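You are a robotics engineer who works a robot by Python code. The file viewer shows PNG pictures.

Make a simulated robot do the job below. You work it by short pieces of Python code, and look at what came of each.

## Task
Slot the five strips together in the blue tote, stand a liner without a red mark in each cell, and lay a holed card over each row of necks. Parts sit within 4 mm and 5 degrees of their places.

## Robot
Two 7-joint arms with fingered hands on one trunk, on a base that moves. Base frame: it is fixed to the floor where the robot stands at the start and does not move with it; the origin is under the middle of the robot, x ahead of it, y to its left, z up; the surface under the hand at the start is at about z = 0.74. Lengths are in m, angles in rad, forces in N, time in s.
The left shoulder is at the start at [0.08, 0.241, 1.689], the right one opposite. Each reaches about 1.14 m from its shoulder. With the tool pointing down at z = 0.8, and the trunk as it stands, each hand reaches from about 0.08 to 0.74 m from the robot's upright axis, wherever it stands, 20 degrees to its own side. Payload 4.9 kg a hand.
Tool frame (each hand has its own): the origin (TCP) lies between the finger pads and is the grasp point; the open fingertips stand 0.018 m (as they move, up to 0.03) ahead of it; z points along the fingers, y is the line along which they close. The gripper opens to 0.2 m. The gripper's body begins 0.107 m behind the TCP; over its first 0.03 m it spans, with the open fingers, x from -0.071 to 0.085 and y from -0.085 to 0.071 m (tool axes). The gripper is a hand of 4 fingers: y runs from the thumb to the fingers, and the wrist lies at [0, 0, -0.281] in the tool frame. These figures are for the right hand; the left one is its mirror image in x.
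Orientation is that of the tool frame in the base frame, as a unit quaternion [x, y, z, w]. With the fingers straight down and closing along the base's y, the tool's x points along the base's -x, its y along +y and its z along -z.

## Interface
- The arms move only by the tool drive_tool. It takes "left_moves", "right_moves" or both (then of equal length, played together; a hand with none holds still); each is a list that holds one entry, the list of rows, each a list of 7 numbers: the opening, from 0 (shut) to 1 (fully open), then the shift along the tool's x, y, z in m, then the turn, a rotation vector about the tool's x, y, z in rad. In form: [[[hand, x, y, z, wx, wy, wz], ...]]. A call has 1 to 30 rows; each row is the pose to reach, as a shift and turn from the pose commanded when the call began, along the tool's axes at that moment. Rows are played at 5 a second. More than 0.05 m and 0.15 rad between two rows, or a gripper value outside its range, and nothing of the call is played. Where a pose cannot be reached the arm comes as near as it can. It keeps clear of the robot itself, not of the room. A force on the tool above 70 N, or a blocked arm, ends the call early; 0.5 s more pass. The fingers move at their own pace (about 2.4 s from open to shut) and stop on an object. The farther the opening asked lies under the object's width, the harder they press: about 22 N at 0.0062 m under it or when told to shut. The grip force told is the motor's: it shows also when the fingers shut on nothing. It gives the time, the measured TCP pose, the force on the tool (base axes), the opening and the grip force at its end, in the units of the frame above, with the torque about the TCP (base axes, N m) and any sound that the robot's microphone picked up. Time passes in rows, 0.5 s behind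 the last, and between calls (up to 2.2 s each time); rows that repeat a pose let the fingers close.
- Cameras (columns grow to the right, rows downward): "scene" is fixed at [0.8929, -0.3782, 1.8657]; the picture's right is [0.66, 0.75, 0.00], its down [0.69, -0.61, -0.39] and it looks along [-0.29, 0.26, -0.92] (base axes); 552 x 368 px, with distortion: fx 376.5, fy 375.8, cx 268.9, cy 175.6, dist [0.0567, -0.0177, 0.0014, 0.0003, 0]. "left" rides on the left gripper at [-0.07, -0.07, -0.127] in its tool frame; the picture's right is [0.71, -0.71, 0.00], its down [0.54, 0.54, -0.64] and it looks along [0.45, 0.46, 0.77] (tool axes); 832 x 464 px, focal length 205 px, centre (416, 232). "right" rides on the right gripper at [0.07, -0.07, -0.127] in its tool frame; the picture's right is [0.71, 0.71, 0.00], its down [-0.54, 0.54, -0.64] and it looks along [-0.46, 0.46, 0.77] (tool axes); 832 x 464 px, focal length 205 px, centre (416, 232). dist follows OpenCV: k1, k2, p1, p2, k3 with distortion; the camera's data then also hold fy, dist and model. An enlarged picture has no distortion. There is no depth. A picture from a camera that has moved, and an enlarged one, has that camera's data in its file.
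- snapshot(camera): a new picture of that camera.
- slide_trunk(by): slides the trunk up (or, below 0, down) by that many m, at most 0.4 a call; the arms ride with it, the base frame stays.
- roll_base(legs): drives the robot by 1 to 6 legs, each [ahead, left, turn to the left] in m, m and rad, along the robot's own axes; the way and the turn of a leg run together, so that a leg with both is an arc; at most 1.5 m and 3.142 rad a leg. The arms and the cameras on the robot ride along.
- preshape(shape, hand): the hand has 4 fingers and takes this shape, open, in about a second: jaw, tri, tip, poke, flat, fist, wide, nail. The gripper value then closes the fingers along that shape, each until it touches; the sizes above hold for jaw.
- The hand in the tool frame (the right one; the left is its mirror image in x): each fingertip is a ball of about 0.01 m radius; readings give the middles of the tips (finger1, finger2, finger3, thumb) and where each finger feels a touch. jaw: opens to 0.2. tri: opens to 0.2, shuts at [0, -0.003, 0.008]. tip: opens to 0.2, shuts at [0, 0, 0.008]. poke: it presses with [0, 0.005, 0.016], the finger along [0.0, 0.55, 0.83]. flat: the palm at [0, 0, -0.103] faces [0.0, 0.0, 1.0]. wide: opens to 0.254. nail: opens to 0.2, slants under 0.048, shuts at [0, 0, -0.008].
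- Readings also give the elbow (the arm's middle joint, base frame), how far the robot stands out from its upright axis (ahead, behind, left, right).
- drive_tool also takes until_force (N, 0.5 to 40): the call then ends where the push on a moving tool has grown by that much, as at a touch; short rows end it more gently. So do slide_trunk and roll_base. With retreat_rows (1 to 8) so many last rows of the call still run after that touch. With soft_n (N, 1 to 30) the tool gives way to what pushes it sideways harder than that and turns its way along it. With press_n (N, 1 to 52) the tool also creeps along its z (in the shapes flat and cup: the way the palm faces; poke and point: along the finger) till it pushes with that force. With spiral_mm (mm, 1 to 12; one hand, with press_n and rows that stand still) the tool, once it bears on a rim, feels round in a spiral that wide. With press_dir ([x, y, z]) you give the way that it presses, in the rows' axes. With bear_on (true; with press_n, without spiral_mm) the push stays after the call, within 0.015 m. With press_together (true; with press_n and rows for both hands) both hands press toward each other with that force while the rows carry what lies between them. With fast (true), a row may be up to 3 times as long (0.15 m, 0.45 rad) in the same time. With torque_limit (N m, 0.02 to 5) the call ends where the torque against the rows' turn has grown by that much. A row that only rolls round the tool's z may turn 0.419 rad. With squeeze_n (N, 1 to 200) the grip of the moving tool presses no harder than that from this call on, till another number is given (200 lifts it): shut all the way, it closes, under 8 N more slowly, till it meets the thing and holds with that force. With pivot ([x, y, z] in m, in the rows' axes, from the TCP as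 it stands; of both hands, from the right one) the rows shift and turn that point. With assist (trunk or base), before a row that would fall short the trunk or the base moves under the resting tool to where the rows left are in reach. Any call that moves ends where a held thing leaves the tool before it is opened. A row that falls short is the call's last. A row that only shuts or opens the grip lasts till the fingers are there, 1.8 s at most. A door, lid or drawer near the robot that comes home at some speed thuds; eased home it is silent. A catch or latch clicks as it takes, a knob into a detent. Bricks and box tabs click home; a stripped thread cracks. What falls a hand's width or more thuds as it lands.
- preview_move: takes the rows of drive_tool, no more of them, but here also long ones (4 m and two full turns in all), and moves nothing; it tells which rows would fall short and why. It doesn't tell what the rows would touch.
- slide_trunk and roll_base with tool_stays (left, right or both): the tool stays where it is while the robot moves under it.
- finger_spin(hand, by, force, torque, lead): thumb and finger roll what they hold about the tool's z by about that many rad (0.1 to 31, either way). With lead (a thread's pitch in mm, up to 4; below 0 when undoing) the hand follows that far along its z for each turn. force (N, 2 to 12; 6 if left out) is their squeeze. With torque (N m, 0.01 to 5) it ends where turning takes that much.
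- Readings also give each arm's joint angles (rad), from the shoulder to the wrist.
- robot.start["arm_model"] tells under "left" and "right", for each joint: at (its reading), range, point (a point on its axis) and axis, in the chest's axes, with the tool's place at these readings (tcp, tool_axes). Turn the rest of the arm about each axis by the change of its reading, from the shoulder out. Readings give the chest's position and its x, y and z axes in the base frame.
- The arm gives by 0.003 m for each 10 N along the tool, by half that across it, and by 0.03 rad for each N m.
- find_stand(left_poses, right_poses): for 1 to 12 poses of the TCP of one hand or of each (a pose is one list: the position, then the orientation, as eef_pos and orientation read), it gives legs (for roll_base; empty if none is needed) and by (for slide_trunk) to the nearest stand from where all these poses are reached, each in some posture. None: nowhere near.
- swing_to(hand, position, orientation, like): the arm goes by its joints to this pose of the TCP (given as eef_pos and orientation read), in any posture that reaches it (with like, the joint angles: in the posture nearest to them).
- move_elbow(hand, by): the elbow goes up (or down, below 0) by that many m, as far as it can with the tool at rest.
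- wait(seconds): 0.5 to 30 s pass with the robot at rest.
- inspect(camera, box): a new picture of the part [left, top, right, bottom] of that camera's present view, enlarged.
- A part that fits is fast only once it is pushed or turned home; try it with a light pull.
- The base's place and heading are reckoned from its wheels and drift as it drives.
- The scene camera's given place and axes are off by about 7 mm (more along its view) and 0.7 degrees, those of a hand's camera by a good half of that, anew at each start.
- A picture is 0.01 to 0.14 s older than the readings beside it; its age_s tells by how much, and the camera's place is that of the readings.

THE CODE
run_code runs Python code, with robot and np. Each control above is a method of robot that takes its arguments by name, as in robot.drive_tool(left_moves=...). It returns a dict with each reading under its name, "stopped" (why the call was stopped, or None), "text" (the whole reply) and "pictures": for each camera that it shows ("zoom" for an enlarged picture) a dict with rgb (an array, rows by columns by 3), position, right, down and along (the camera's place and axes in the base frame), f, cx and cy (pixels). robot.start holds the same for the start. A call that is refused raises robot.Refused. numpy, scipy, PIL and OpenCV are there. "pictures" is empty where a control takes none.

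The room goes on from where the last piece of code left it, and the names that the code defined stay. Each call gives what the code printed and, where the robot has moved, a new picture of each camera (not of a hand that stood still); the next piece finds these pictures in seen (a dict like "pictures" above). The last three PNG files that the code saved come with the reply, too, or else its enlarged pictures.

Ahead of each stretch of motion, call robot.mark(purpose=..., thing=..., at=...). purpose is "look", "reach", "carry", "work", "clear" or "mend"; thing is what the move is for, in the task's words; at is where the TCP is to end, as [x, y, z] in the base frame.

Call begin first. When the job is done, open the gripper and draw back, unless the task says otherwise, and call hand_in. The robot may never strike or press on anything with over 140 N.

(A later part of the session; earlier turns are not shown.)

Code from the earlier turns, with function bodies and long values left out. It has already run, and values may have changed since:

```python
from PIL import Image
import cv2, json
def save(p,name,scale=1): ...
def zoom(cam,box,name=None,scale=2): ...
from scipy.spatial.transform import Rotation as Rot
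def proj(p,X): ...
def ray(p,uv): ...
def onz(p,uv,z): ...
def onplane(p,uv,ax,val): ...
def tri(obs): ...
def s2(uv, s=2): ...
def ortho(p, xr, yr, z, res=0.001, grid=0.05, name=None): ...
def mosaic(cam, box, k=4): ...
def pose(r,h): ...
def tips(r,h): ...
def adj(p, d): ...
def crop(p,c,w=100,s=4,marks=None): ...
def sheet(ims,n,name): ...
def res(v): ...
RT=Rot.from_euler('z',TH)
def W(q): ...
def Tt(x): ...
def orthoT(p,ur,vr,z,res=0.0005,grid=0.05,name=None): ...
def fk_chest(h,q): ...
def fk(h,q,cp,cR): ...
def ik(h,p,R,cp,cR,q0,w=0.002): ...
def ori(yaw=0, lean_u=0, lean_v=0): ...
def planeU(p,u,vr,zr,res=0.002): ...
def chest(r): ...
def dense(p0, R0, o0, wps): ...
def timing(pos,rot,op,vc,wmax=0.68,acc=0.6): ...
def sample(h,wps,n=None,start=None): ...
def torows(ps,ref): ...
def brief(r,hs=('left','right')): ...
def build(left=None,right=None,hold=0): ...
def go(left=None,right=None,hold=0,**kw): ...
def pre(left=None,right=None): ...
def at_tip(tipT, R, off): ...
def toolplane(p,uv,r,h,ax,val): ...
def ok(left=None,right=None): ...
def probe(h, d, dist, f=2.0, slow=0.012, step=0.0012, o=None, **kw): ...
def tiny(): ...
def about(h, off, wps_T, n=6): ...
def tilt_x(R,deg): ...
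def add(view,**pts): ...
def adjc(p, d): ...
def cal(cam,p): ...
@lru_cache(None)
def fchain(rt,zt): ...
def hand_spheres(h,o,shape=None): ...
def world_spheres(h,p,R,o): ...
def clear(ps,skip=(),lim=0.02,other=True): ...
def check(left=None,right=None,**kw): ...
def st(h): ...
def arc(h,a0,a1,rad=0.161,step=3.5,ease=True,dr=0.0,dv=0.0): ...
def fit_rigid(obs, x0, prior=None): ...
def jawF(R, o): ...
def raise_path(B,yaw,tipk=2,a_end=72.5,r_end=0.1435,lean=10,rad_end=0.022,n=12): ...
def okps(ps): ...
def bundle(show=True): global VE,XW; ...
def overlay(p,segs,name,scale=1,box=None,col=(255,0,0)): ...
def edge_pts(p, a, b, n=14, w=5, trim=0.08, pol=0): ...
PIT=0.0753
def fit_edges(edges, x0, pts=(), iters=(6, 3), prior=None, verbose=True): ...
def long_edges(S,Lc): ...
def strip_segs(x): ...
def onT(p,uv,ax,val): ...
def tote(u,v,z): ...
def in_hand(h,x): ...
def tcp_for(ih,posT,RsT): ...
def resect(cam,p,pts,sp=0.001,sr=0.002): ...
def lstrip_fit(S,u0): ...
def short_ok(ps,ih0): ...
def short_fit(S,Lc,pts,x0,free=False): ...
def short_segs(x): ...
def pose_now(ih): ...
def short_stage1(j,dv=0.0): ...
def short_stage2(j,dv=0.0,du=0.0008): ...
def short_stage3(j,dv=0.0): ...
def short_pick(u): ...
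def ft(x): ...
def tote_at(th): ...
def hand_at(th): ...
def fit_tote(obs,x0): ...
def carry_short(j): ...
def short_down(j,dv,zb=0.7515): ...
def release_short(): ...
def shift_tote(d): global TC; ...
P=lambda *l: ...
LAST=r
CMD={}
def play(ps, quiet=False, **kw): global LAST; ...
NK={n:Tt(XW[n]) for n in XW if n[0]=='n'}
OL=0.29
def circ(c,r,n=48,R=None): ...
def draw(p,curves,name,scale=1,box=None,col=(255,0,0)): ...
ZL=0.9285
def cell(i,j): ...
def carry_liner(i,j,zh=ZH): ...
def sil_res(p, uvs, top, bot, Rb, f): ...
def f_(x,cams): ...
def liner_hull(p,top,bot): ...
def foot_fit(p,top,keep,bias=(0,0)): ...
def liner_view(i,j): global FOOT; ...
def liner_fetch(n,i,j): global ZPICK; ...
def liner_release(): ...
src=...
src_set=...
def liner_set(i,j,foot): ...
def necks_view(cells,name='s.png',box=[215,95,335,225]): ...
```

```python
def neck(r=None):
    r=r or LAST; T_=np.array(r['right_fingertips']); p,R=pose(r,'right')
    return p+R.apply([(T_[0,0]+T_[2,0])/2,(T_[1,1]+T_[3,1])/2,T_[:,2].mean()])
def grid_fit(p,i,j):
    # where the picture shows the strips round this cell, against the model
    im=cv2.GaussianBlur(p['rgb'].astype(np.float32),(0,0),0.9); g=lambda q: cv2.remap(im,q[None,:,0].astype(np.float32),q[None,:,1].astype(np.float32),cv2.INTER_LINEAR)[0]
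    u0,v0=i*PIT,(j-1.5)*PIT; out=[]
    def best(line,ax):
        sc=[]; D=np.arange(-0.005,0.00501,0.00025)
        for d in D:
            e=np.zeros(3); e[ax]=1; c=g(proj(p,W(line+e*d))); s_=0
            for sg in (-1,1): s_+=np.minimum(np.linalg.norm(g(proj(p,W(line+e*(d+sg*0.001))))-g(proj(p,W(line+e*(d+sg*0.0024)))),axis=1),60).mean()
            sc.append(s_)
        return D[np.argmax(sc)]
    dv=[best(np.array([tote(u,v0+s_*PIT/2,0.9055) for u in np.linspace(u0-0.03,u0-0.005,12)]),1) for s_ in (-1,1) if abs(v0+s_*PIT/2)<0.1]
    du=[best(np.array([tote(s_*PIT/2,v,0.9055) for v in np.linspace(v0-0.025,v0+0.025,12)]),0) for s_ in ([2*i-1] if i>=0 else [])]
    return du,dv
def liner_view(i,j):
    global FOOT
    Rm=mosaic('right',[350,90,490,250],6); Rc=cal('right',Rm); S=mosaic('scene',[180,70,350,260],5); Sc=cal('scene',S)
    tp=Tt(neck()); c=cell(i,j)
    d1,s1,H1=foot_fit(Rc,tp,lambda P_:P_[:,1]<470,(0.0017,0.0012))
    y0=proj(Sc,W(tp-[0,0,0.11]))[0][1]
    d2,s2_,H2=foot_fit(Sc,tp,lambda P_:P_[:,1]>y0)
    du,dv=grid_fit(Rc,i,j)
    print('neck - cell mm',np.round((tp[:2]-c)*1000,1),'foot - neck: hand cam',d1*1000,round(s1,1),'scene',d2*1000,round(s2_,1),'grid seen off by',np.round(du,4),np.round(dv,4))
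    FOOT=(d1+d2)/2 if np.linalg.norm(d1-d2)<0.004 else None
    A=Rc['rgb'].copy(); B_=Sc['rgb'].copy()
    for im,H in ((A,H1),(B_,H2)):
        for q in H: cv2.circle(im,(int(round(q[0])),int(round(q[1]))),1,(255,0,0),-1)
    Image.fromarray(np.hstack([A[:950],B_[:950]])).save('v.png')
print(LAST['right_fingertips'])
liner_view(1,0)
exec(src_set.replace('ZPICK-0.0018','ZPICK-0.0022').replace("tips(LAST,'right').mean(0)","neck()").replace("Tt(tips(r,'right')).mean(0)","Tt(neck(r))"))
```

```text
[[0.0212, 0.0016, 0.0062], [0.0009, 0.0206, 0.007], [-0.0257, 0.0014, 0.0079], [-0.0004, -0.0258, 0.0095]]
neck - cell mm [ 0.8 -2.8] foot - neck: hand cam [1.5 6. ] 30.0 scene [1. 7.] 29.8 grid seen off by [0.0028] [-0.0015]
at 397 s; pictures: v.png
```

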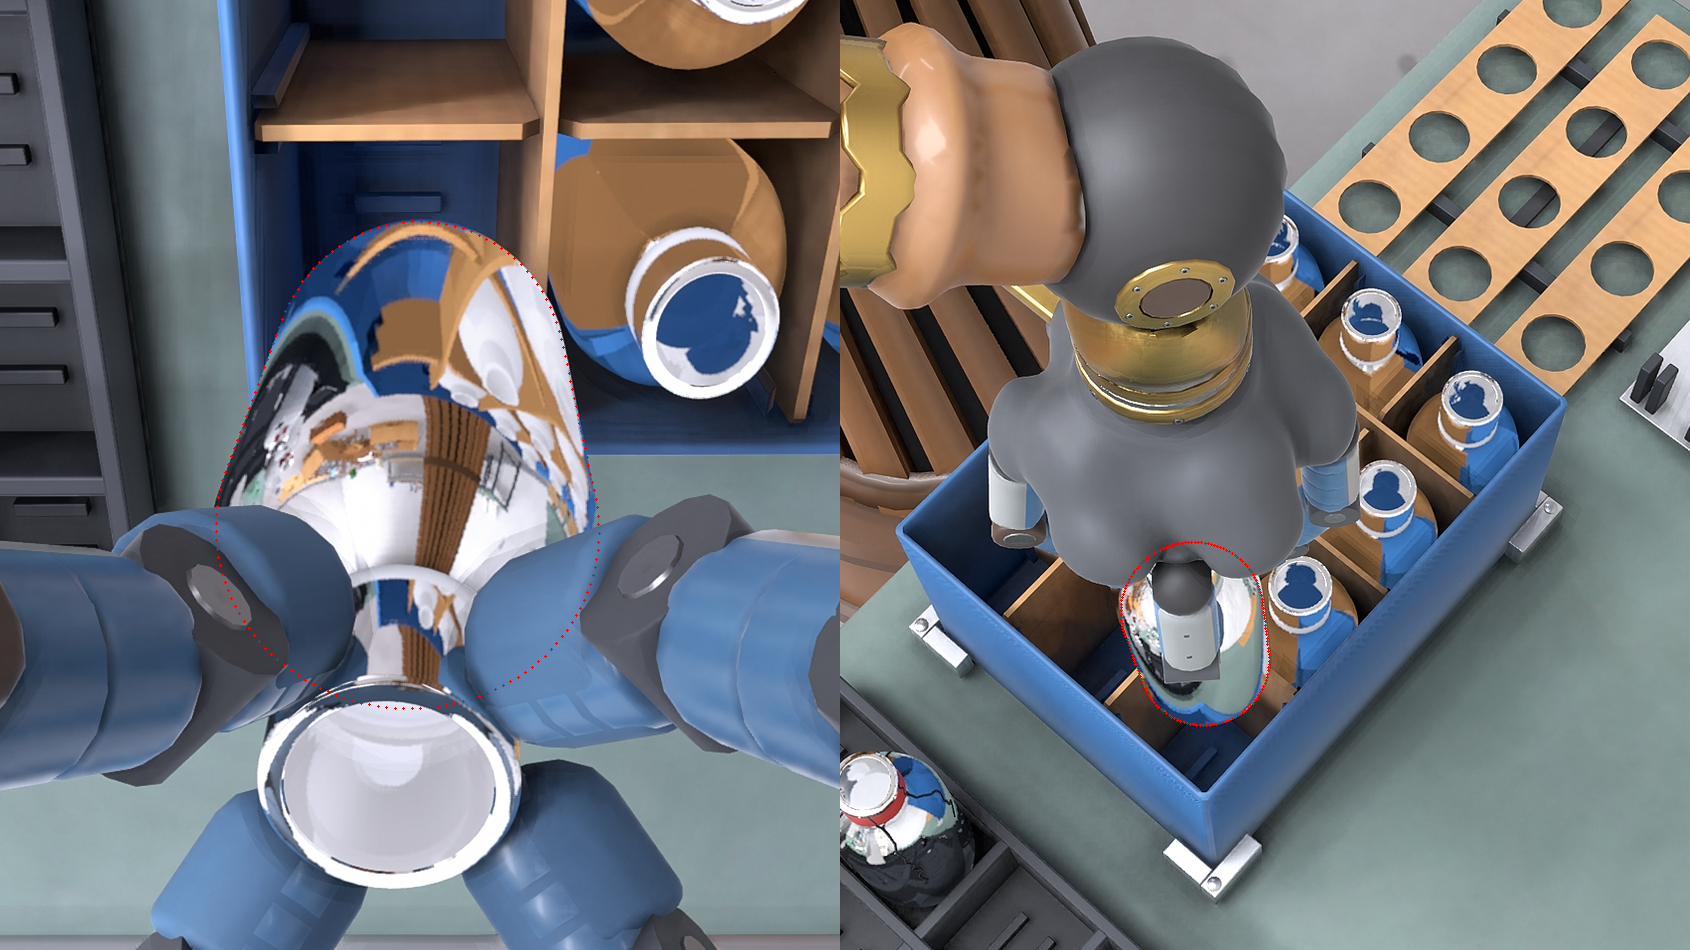

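```python
if liner_set(1,0,[0.0010,0.0066]) and liner_release(): print(liner_fetch('n22',0,0))
print(LAST['right_fingertips'])
```

```text
err mm [ 0.3 -0.7  4.8]
  > right joints allow a turn about the tool's z of: [3.491, -3.142]
  > stops so far: 1, the hardest at 75 N
R t=400.1 T=[ 0.0789 -0.1104  0.9317] yaw=-44.93 lean(u,v)=(0.54,2.41) F=[-0.4 -0.6  8. ] w=0.0297 g=9.7 elb=[-0.14 -0.34  1.47] q6=-0.96 q7=0.20
neck - cell mm [ 0.8 -0.8]
[[0.0212, 0.0016, 0.0062], [-0.0008, 0.0213, 0.0072], [-0.0266, 0.0003, 0.0083], [-0.0004, -0.0258, 0.0095]]
at 400 s; pictures: scene, right
```

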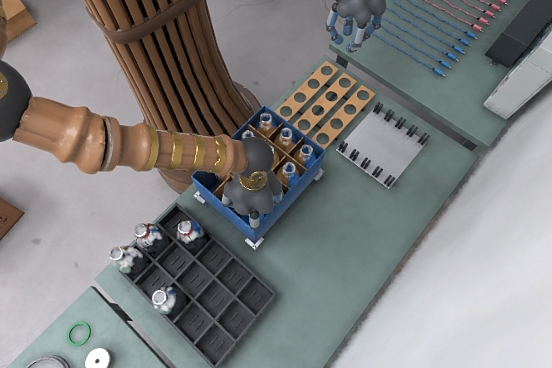

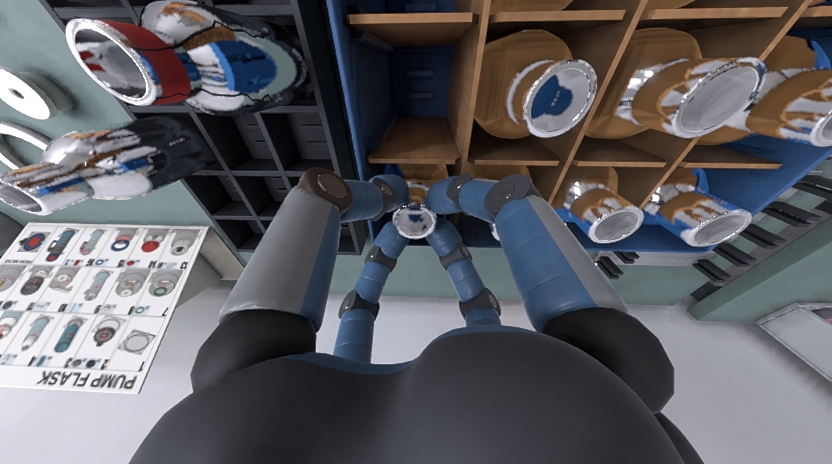

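```python
Rm=mosaic('right',[380,40,640,260],5); save(Rm,'r.png'); Rc=cal('right',Rm)
def rim_fit(p,c0,r=0.017,free_z=True,w=7):
    im=cv2.GaussianBlur(p['rgb'].astype(np.float32),(0,0),0.9); g=lambda q: cv2.remap(im,q[None,:,0].astype(np.float32),q[None,:,1].astype(np.float32),cv2.INTER_LINEAR)[0]
    def sc(c):
        a_=g(proj(p,W(circ(c,r-0.0007,60)))); b_=g(proj(p,W(circ(c,r+0.0007,60)))); return np.minimum(a_.mean(1)-b_.mean(1),90).mean()
    c=np.array(c0,float)
    for st_,n_ in ((0.001,w),(0.00025,4)):
        o,d=ray(p,proj(p,W(c))[0]); d=RT.inv().apply(d); d=d/abs(d[2])
        G=[c+np.array([a_,b_,0])*st_-d*z*st_*1.5 for a_ in range(-n_,n_+1) for b_ in range(-n_,n_+1) for z in (range(-4,5) if free_z else [0])]
        v=[sc(x) for x in G]; c=G[int(np.argmax(v))]
    return c,max(v)
for ij in ((1,0),(0,1),(1,2)):
    c,s_=rim_fit(Rc,np.r_[cell(*ij),0.93]); print(ij,np.round((c[:2]-cell(*ij))*1000,1),round(c[2],4),round(s_))
```

```text
(1, 0) [2.6 0.4] 0.9285 72
(0, 1) [-2.9  0.4] 0.9293 83
(1, 2) [6.7 6.9] 0.9236 70
at 400 s; pictures: r.png
```

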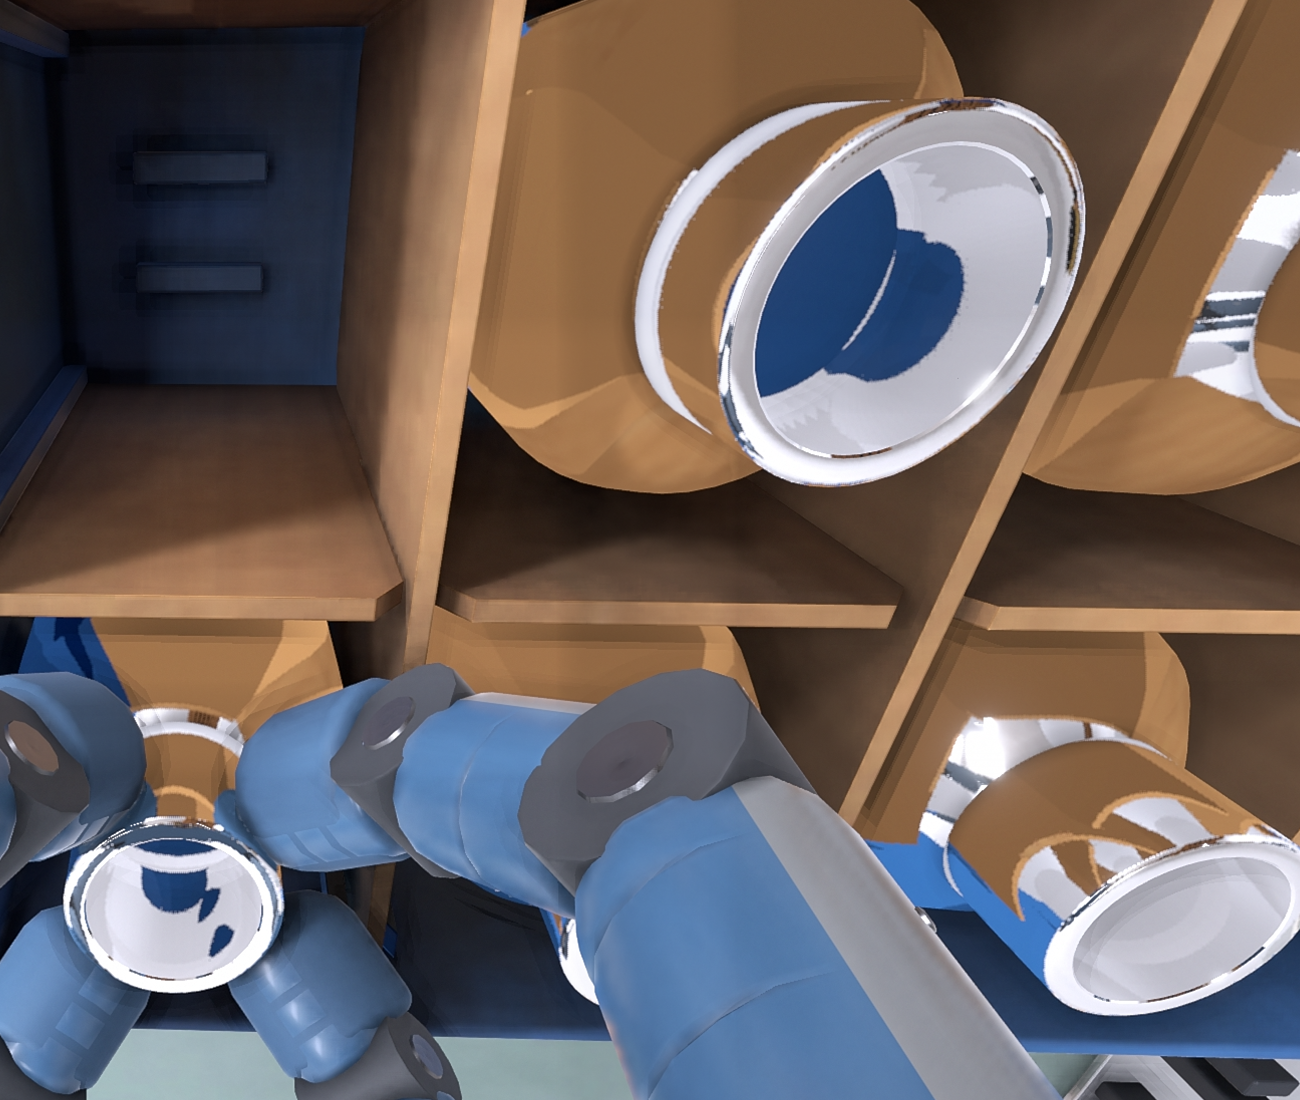

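```python
src=src.replace("    tc=r.get('right_touch')","    if r['right_grip_force']<8.5: r=play({'right':[(pose(r,'right')[0],CMD['right'],0.0)]},quiet=True)\n    tc=r.get('right_touch')")
exec(src)
if liner_release(): print(liner_fetch('n22',0,0))
print(LAST['right_fingertips'])
```

```text
released True 0.0452 None [-0.1, 0.0, -0.3]
   err mm [-1.4  0.3 -4.4]
  > right joints allow a turn about the tool's z of: [4.014, -2.443]
  > stops so far: 1, the hardest at 75 N
R t=406.4 T=[ 0.0625 -0.4196  0.9241] yaw=-44.65 lean(u,v)=(-0.15,-0.05) F=[-0.3 -0.4  0.1] w=0.0575 g=0.0 elb=[-0.27 -0.45  1.46] q6=-0.92 q7=-0.57
look first
False
[[0.0386, -0.0001, 0.0088], [0.0003, 0.0393, 0.0079], [-0.039, 0.0005, 0.008], [-0.0001, -0.0372, 0.0077]]
at 406 s; pictures: scene, right
```

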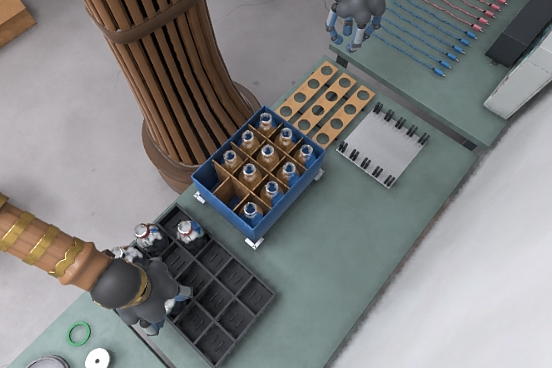

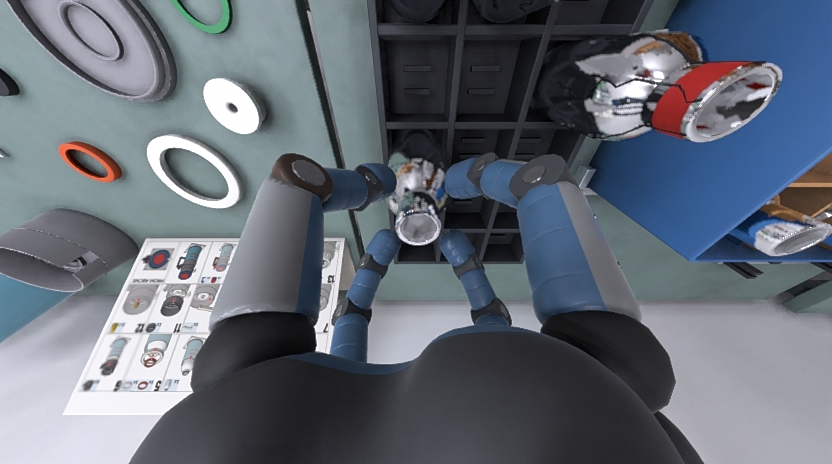

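```python
S=mosaic('scene',[205,95,335,235],6); Sc=cal('scene',S); cs=[]
for i in (-1,0,1):
    for j in range(4):
        if (i,j) in ((0,0),(-1,0)): continue
        c,s_=rim_fit(Sc,np.r_[cell(i,j),0.9297],free_z=False); print((i,j),np.round((c[:2]-cell(i,j))*1000,1),round(s_)); cs.append(circ(c,0.017))
draw(Sc,cs,'s.png',scale=1.5)
def liner_grip_carry(q,i,j):
    global ZPICK
    r=play({'right':[(q,CMD['right'],OL)]+[(q,CMD['right'],0.0)]*4},quiet=True,squeeze_n=10)
    if r['right_grip_force']<8.5: r=play({'right':[(pose(r,'right')[0],CMD['right'],0.0)]},quiet=True)
    ZPICK=pose(r,'right')[0][2]
    tc=r.get('right_touch') or [None]; print('grip',r['right_width'],r['right_grip_force'],'tips',r['right_fingertips'],'z',ZPICK)
    if not(all(tc) and 0.026<r['right_width']<0.035): print('grip?',tc); return False
    wp=carry_liner(i,j)
    if not ok(right=wp): return False
    robot.mark(purpose='carry',thing='liner',at=W(np.r_[cell(i,j),ZL]).tolist())
    r=go(right=wp); liner_view(i,j); return not r['stopped']
print(liner_grip_carry(W([0.0628,-0.4199,0.9275]),0,0))
```

```text
(-1, 1) [ 3.  -4.3] 73
(-1, 2) [-1.5 -2.3] 74
(-1, 3) [-2.3  1.3] 77
(0, 1) [-4.   0.5] 85
(0, 2) [-4.5  1.8] 84
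(0, 3) [-0.5  1. ] 79
(1, 0) [-2.5 -4.3] 86
(1, 1) [1.5 2. ] 89
(1, 2) [-1.  -0.3] 85
(1, 3) [ 0.  -1.8] 80
grip 0.0282 10.3 tips [[0.0238, -0.0003, 0.0084], [-0.0008, 0.0261, 0.0083], [-0.0235, 0.0004, 0.0081], [0.0001, -0.0216, 0.0077]] z 0.9279
   err mm [-1.3  1.2 -1.5]
  > right joints allow a turn about the tool's z of: [2.793, -3.316]
  > stops so far: 1, the hardest at 75 N
R t=411.8 T=[ 0.0017 -0.1119  1.1235] yaw=-44.90 lean(u,v)=(0.05,0.10) F=[ 0.8  0.2 -2. ] w=0.0282 g=10.2 elb=[-0.2  -0.42  1.6 ] q6=-1.10 q7=0.33
neck - cell mm [-0.4  3.4] foot - neck: hand cam [-0.5 -2. ] 29.9 scene [-3.5  0.5] 29.7 grid seen off by [0.0028] [-0.0017]
True
at 412 s; pictures: scene, right, s.png, v.png
```

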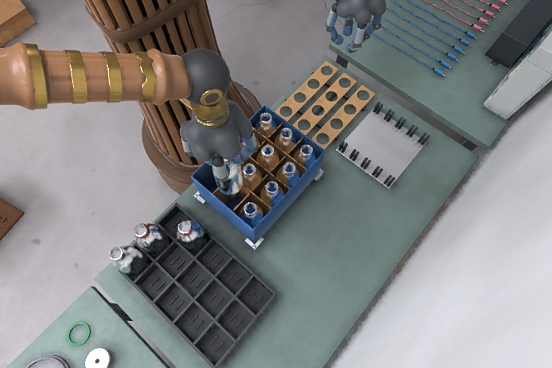

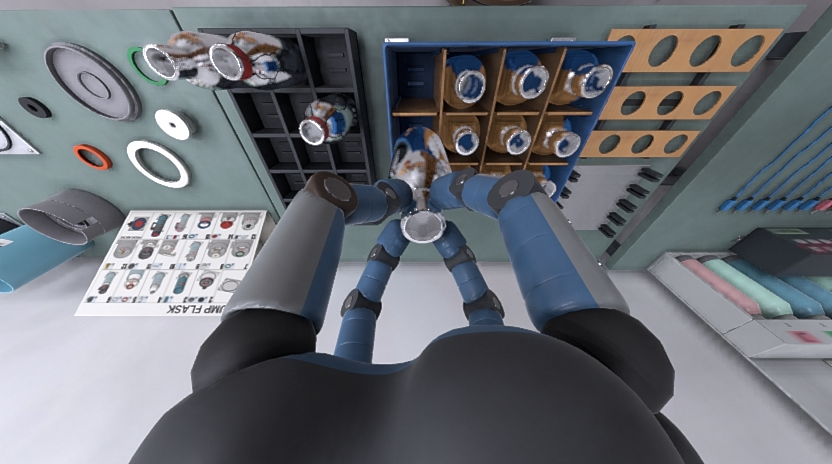

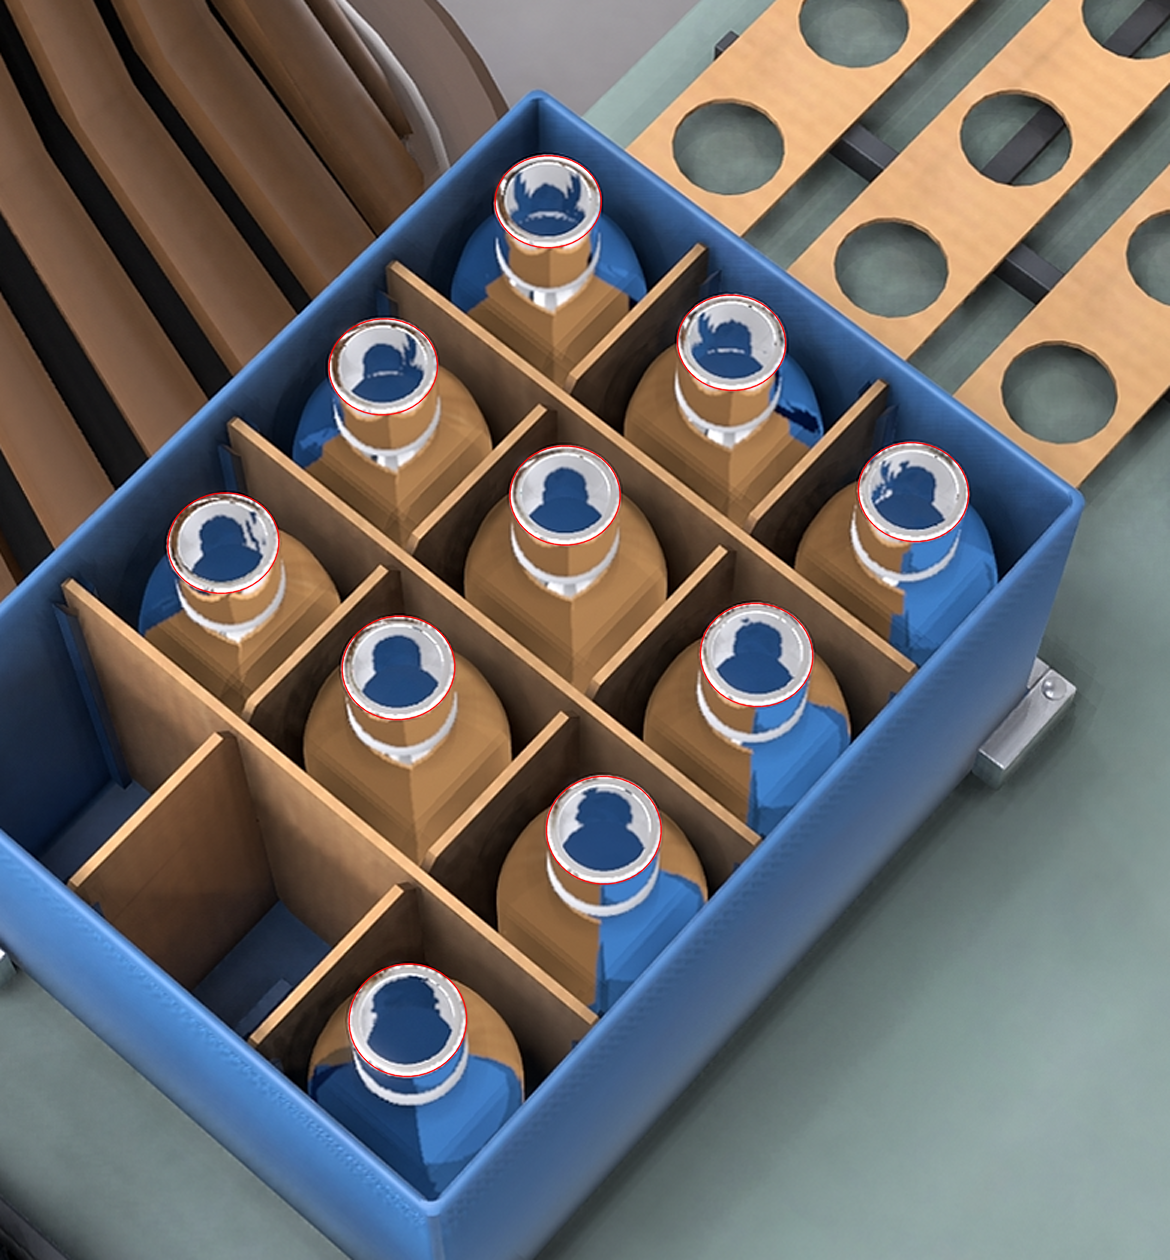

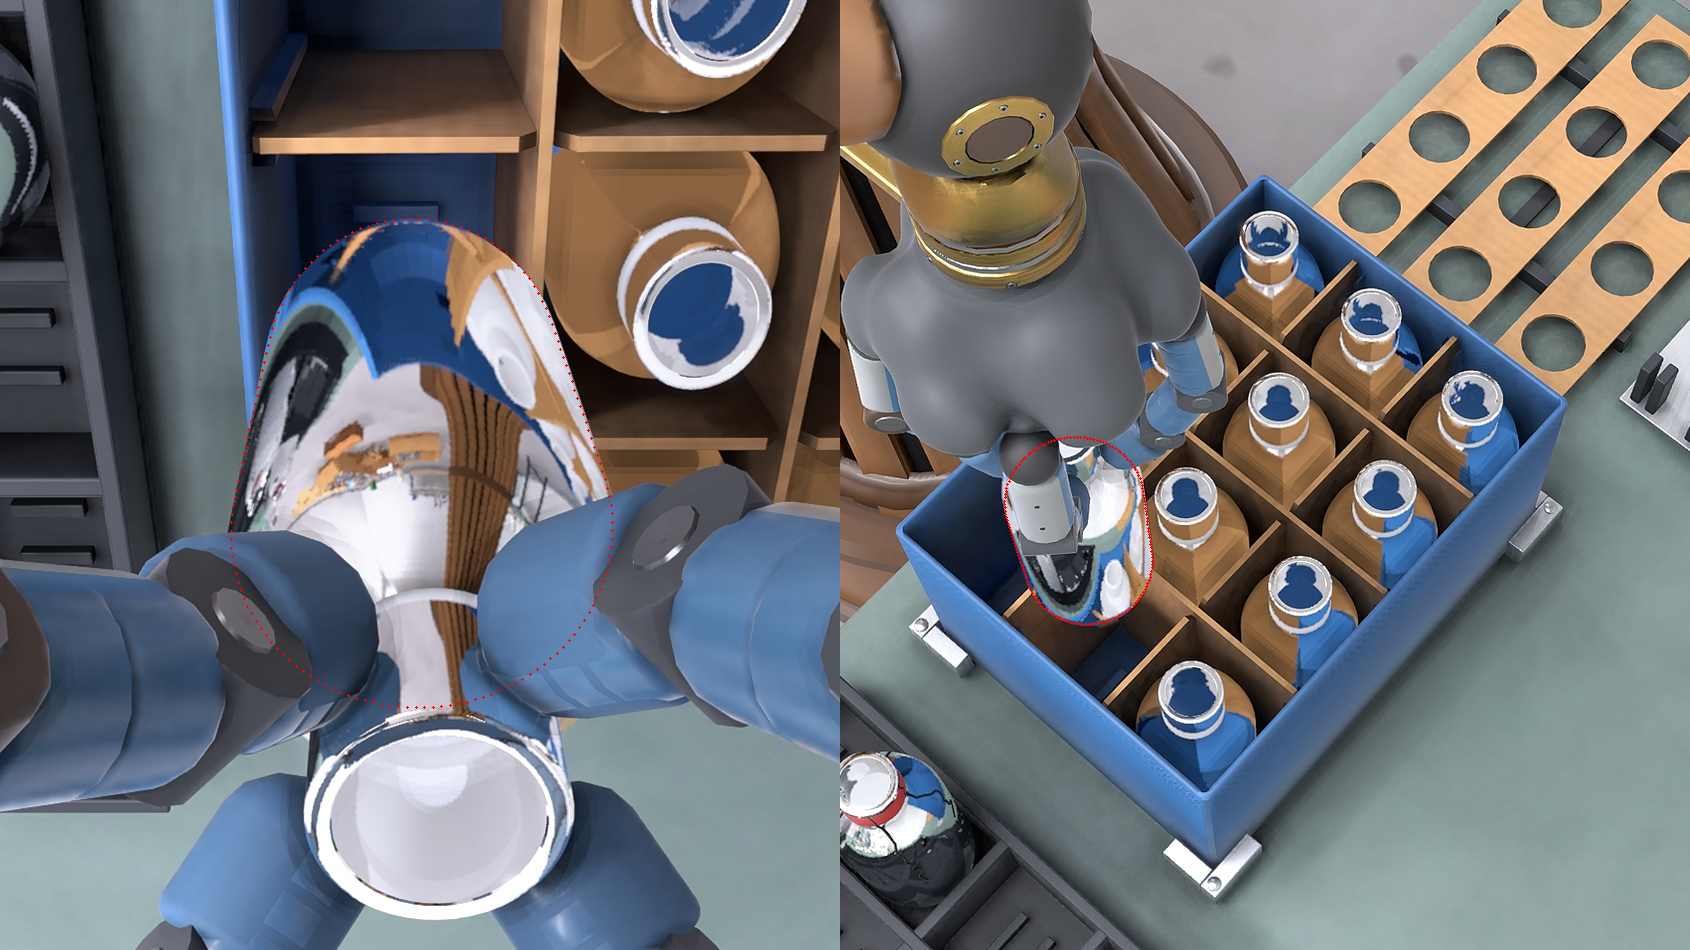

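```python
Rm=mosaic('right',[430,50,620,170],6); Rc=cal('right',Rm)
cs=[]; RES={}
for ij in ((-1,1),(0,1),(-1,2),(0,2),(-1,3),(0,3)):
    c,s_=rim_fit(Rc,np.r_[cell(*ij),0.9297],free_z=False,w=9); RES[ij]=c; print(ij,np.round((c[:2]-cell(*ij))*1000,1),round(s_))
    cs+=[circ(c,0.017),circ(c-[0,0,0.06],0.0326),circ(c-[0,0,0.025],0.0175)]
for u in (-PIT/2,PIT/2): cs.append(np.linspace(tote(u,-0.149,0.9055),tote(u,0.149,0.9055),10))
for v in (-PIT,0,PIT): cs.append(np.linspace(tote(-0.111,v,0.9055),tote(0.111,v,0.9055),10))
draw(Rc,cs,'r.png',scale=1.5)
R2=mosaic('right',[130,20,380,160],6); R2c=cal('right',R2); cs=[]
for n in ('n02','n01','n10'):
    c,s_=rim_fit(R2c,NK[n],free_z=False); print(n,np.round((c-NK[n])*1000,1)); cs+=[circ(c,0.017),circ(c-[0,0,0.06],0.0326),circ(c-[0,0,0.025],0.0175)]
draw(R2c,cs,'r2.png')
```

```text
(-1, 1) [ 7.  -4.5] 85
(0, 1) [-0.7 -0.3] 84
(-1, 2) [ 2.3 -2.5] 82
(0, 2) [-1.5  1.3] 80
(-1, 3) [1.3 1. ] 75
(0, 3) [2.5 0.8] 75
n02 [ 2.8 -0.8  0. ]
n01 [2.8 0.  0. ]
n10 [ 1.5 -0.3  0. ]
at 412 s; pictures: r.png, r2.png
```

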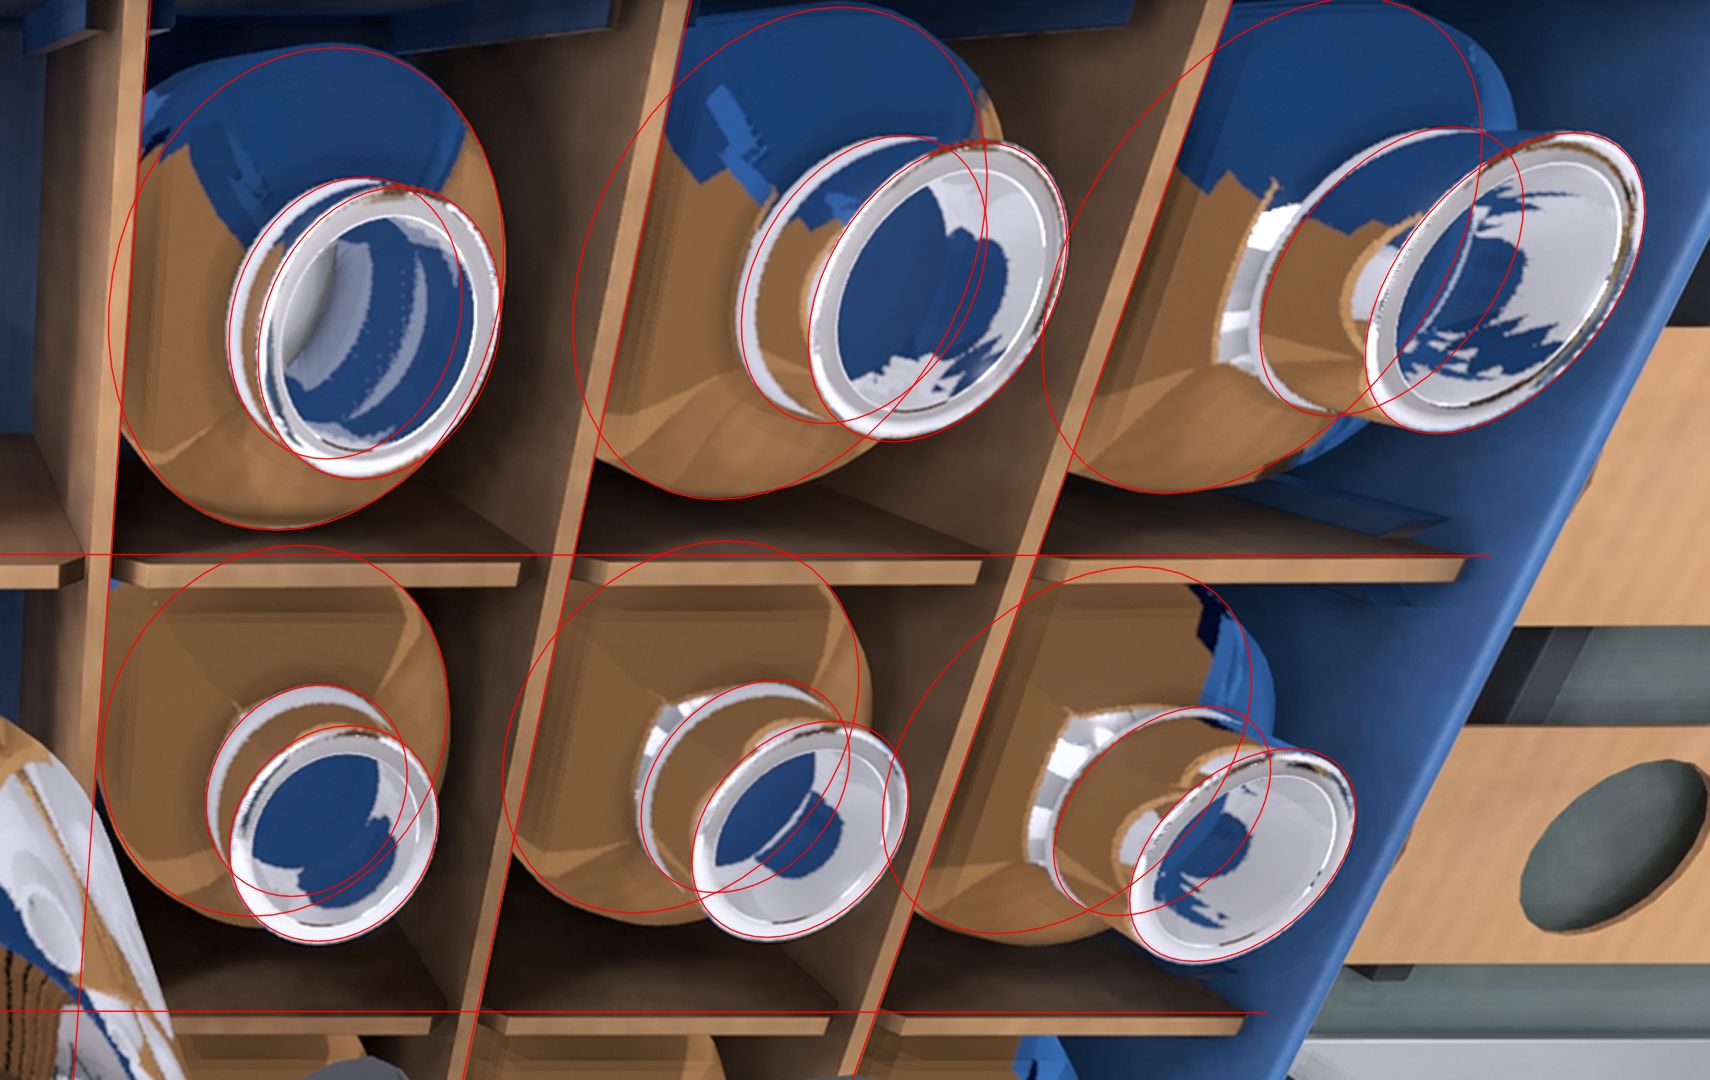

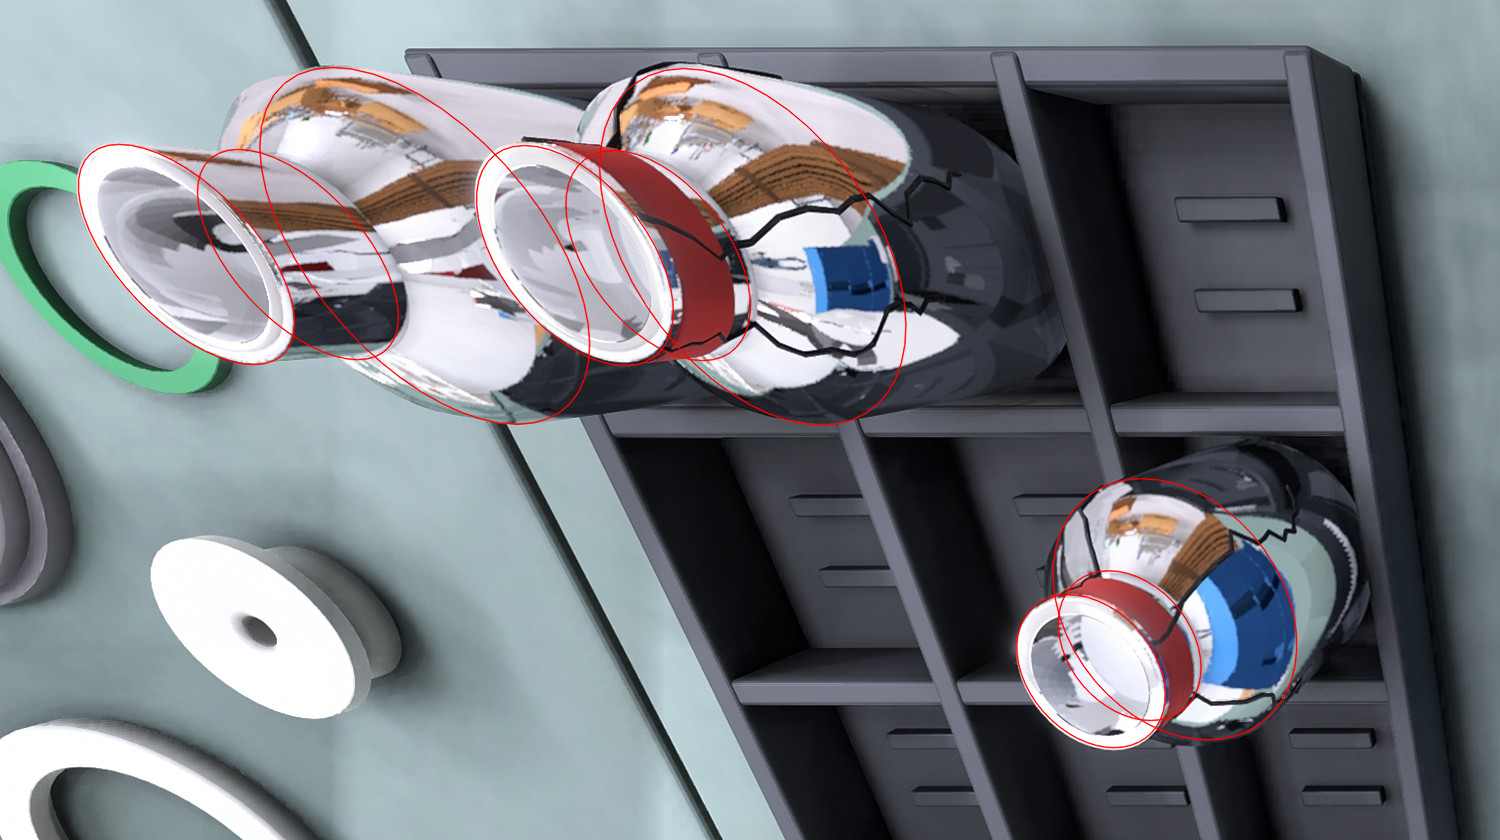

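```python
def liner_lower(i,j,foot,dz):
    p,R=pose(LAST,'right'); tw=neck()
    Rk=Rot.align_vectors([[0,0,-1]],[RT.apply(np.r_[foot,-0.1673])/np.linalg.norm(np.r_[foot,-0.1673])])[0]
    q=W(np.r_[cell(i,j),tw[2]])+Rk.apply(p-tw); Rq=Rk*R; e=np.r_[q[:2],ZPICK+dz]
    r=go(right=[dict(p=q-[0,0,0.02],R=Rq,v=0.06),dict(p=q-[0,0,0.06],v=0.08),dict(p=e+[0,0,0.008],v=0.12),dict(p=e,v=0.03)])
    print('neck - cell mm',np.round((Tt(neck(r))[:2]-cell(i,j))*1000,1)); return r
def cell_view(i,j,name='r.png',ztop=0.9297):
    Rm=mosaic('right',[360,140,480,260],6); Rc=cal('right',Rm)
    c,s_=rim_fit(Rc,np.r_[cell(i,j)+[0.002,0],ztop],free_z=False); print('rim - cell',np.round((c[:2]-cell(i,j))*1000,1),round(s_))
    cs=[circ(c,0.017),circ(c-[0,0,0.06],0.0326),circ(c-[0,0,0.025],0.0175)]
    for u in (-PIT/2,PIT/2): cs.append(np.linspace(tote(u,-0.149,0.9055),tote(u,0.149,0.9055),10))
    for v in (-PIT,0,PIT): cs.append(np.linspace(tote(-0.111,v,0.9055),tote(0.111,v,0.9055),10))
    cs.append(np.linspace(tote(-0.111,-0.1496,0.912),tote(0.111,-0.1496,0.912),10))
    draw(Rc,cs,name,scale=1.7); return c
r=liner_lower(0,0,[-0.0013,0.0],0.003)
c=cell_view(0,0,ztop=0.9306+pose(LAST,'right')[0][2]-ZPICK); print(LAST['right_fingertips'])
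```

```text
err mm [ 0.8 -1.2  2.3]
  > right joints allow a turn about the tool's z of: [3.665, -3.491]
  > stops so far: 1, the hardest at 75 N
R t=415.0 T=[ 0.0028 -0.1165  0.9332] yaw=-44.76 lean(u,v)=(0.05,0.36) F=[ 0.8 -0.6 -1.3] w=0.0281 g=10.0 elb=[-0.19 -0.39  1.46] q6=-0.96 q7=0.31
neck - cell mm [ 1.  -1.7]
rim - cell [3.2 1.8] 69
[[0.0238, -0.0004, 0.0078], [-0.0006, 0.0258, 0.0079], [-0.023, 0.0, 0.0077], [0.0001, -0.0216, 0.0077]]
at 415 s; pictures: scene, right, r.png
```

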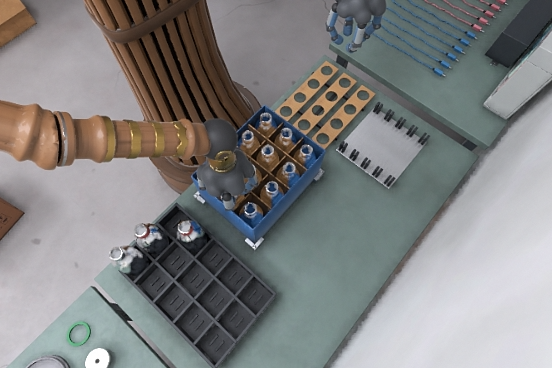

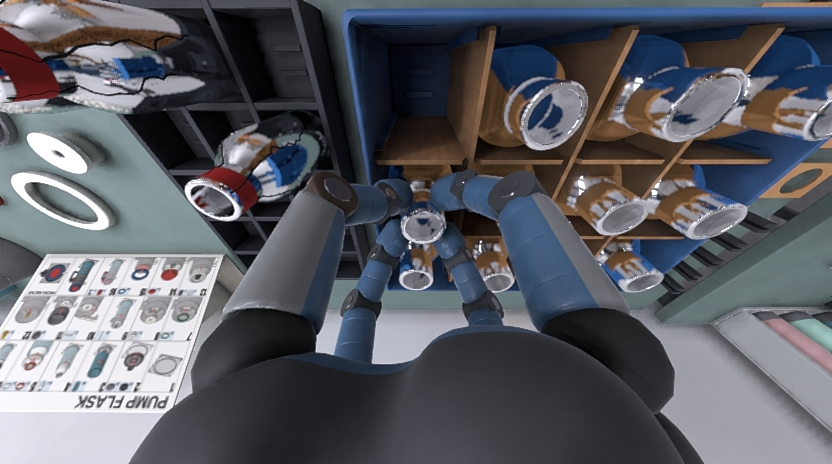

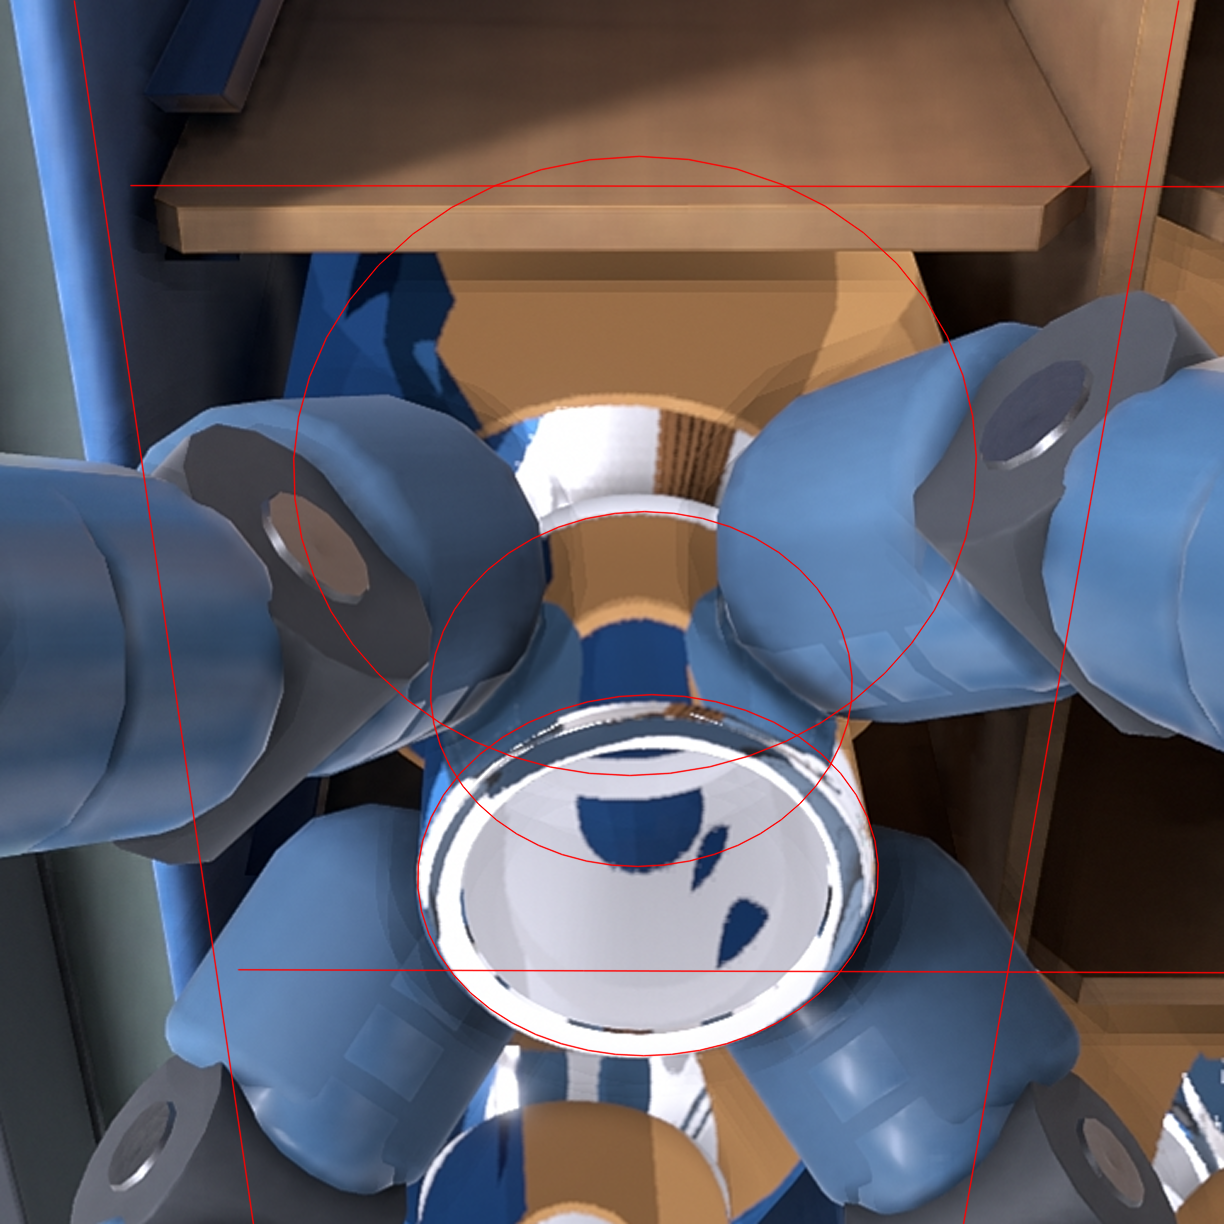

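```python
p,R=pose(LAST,'right'); e=p+RT.apply([0,-0.0005,0]); e[2]=0.9262
r=play({'right':[(p+(e-p)*s_,CMD['right'],0.0) for s_ in (0.4,0.75,1.0,1.0)]},squeeze_n=3)
c=cell_view(0,0,'r1.png'); print(LAST['right_fingertips'])
print(liner_release())
c=cell_view(0,0,'r2.png')
```

```text
err mm [-0.4  0.2  1.1]
  > right joints allow a turn about the tool's z of: [3.665, -3.491]
  > stops so far: 1, the hardest at 75 N
R t=416.3 T=[ 0.0024 -0.1168  0.9273] yaw=-44.76 lean(u,v)=(-0.16,0.46) F=[-0.1 -0.4  3.5] w=0.0282 g=3.6 elb=[-0.19 -0.39  1.46] q6=-0.96 q7=0.31
rim - cell [3.2 0.5] 74
[[0.0253, 0.0006, 0.0078], [0.0003, 0.0269, 0.0075], [-0.0236, -0.0001, 0.0093], [0.0001, -0.0231, 0.008]]
released True 0.044 None [-0.2, -0.5, -0.5]
True
rim - cell [ 2. -4.] 78
at 418 s; pictures: scene, right, r1.png, r2.png
```

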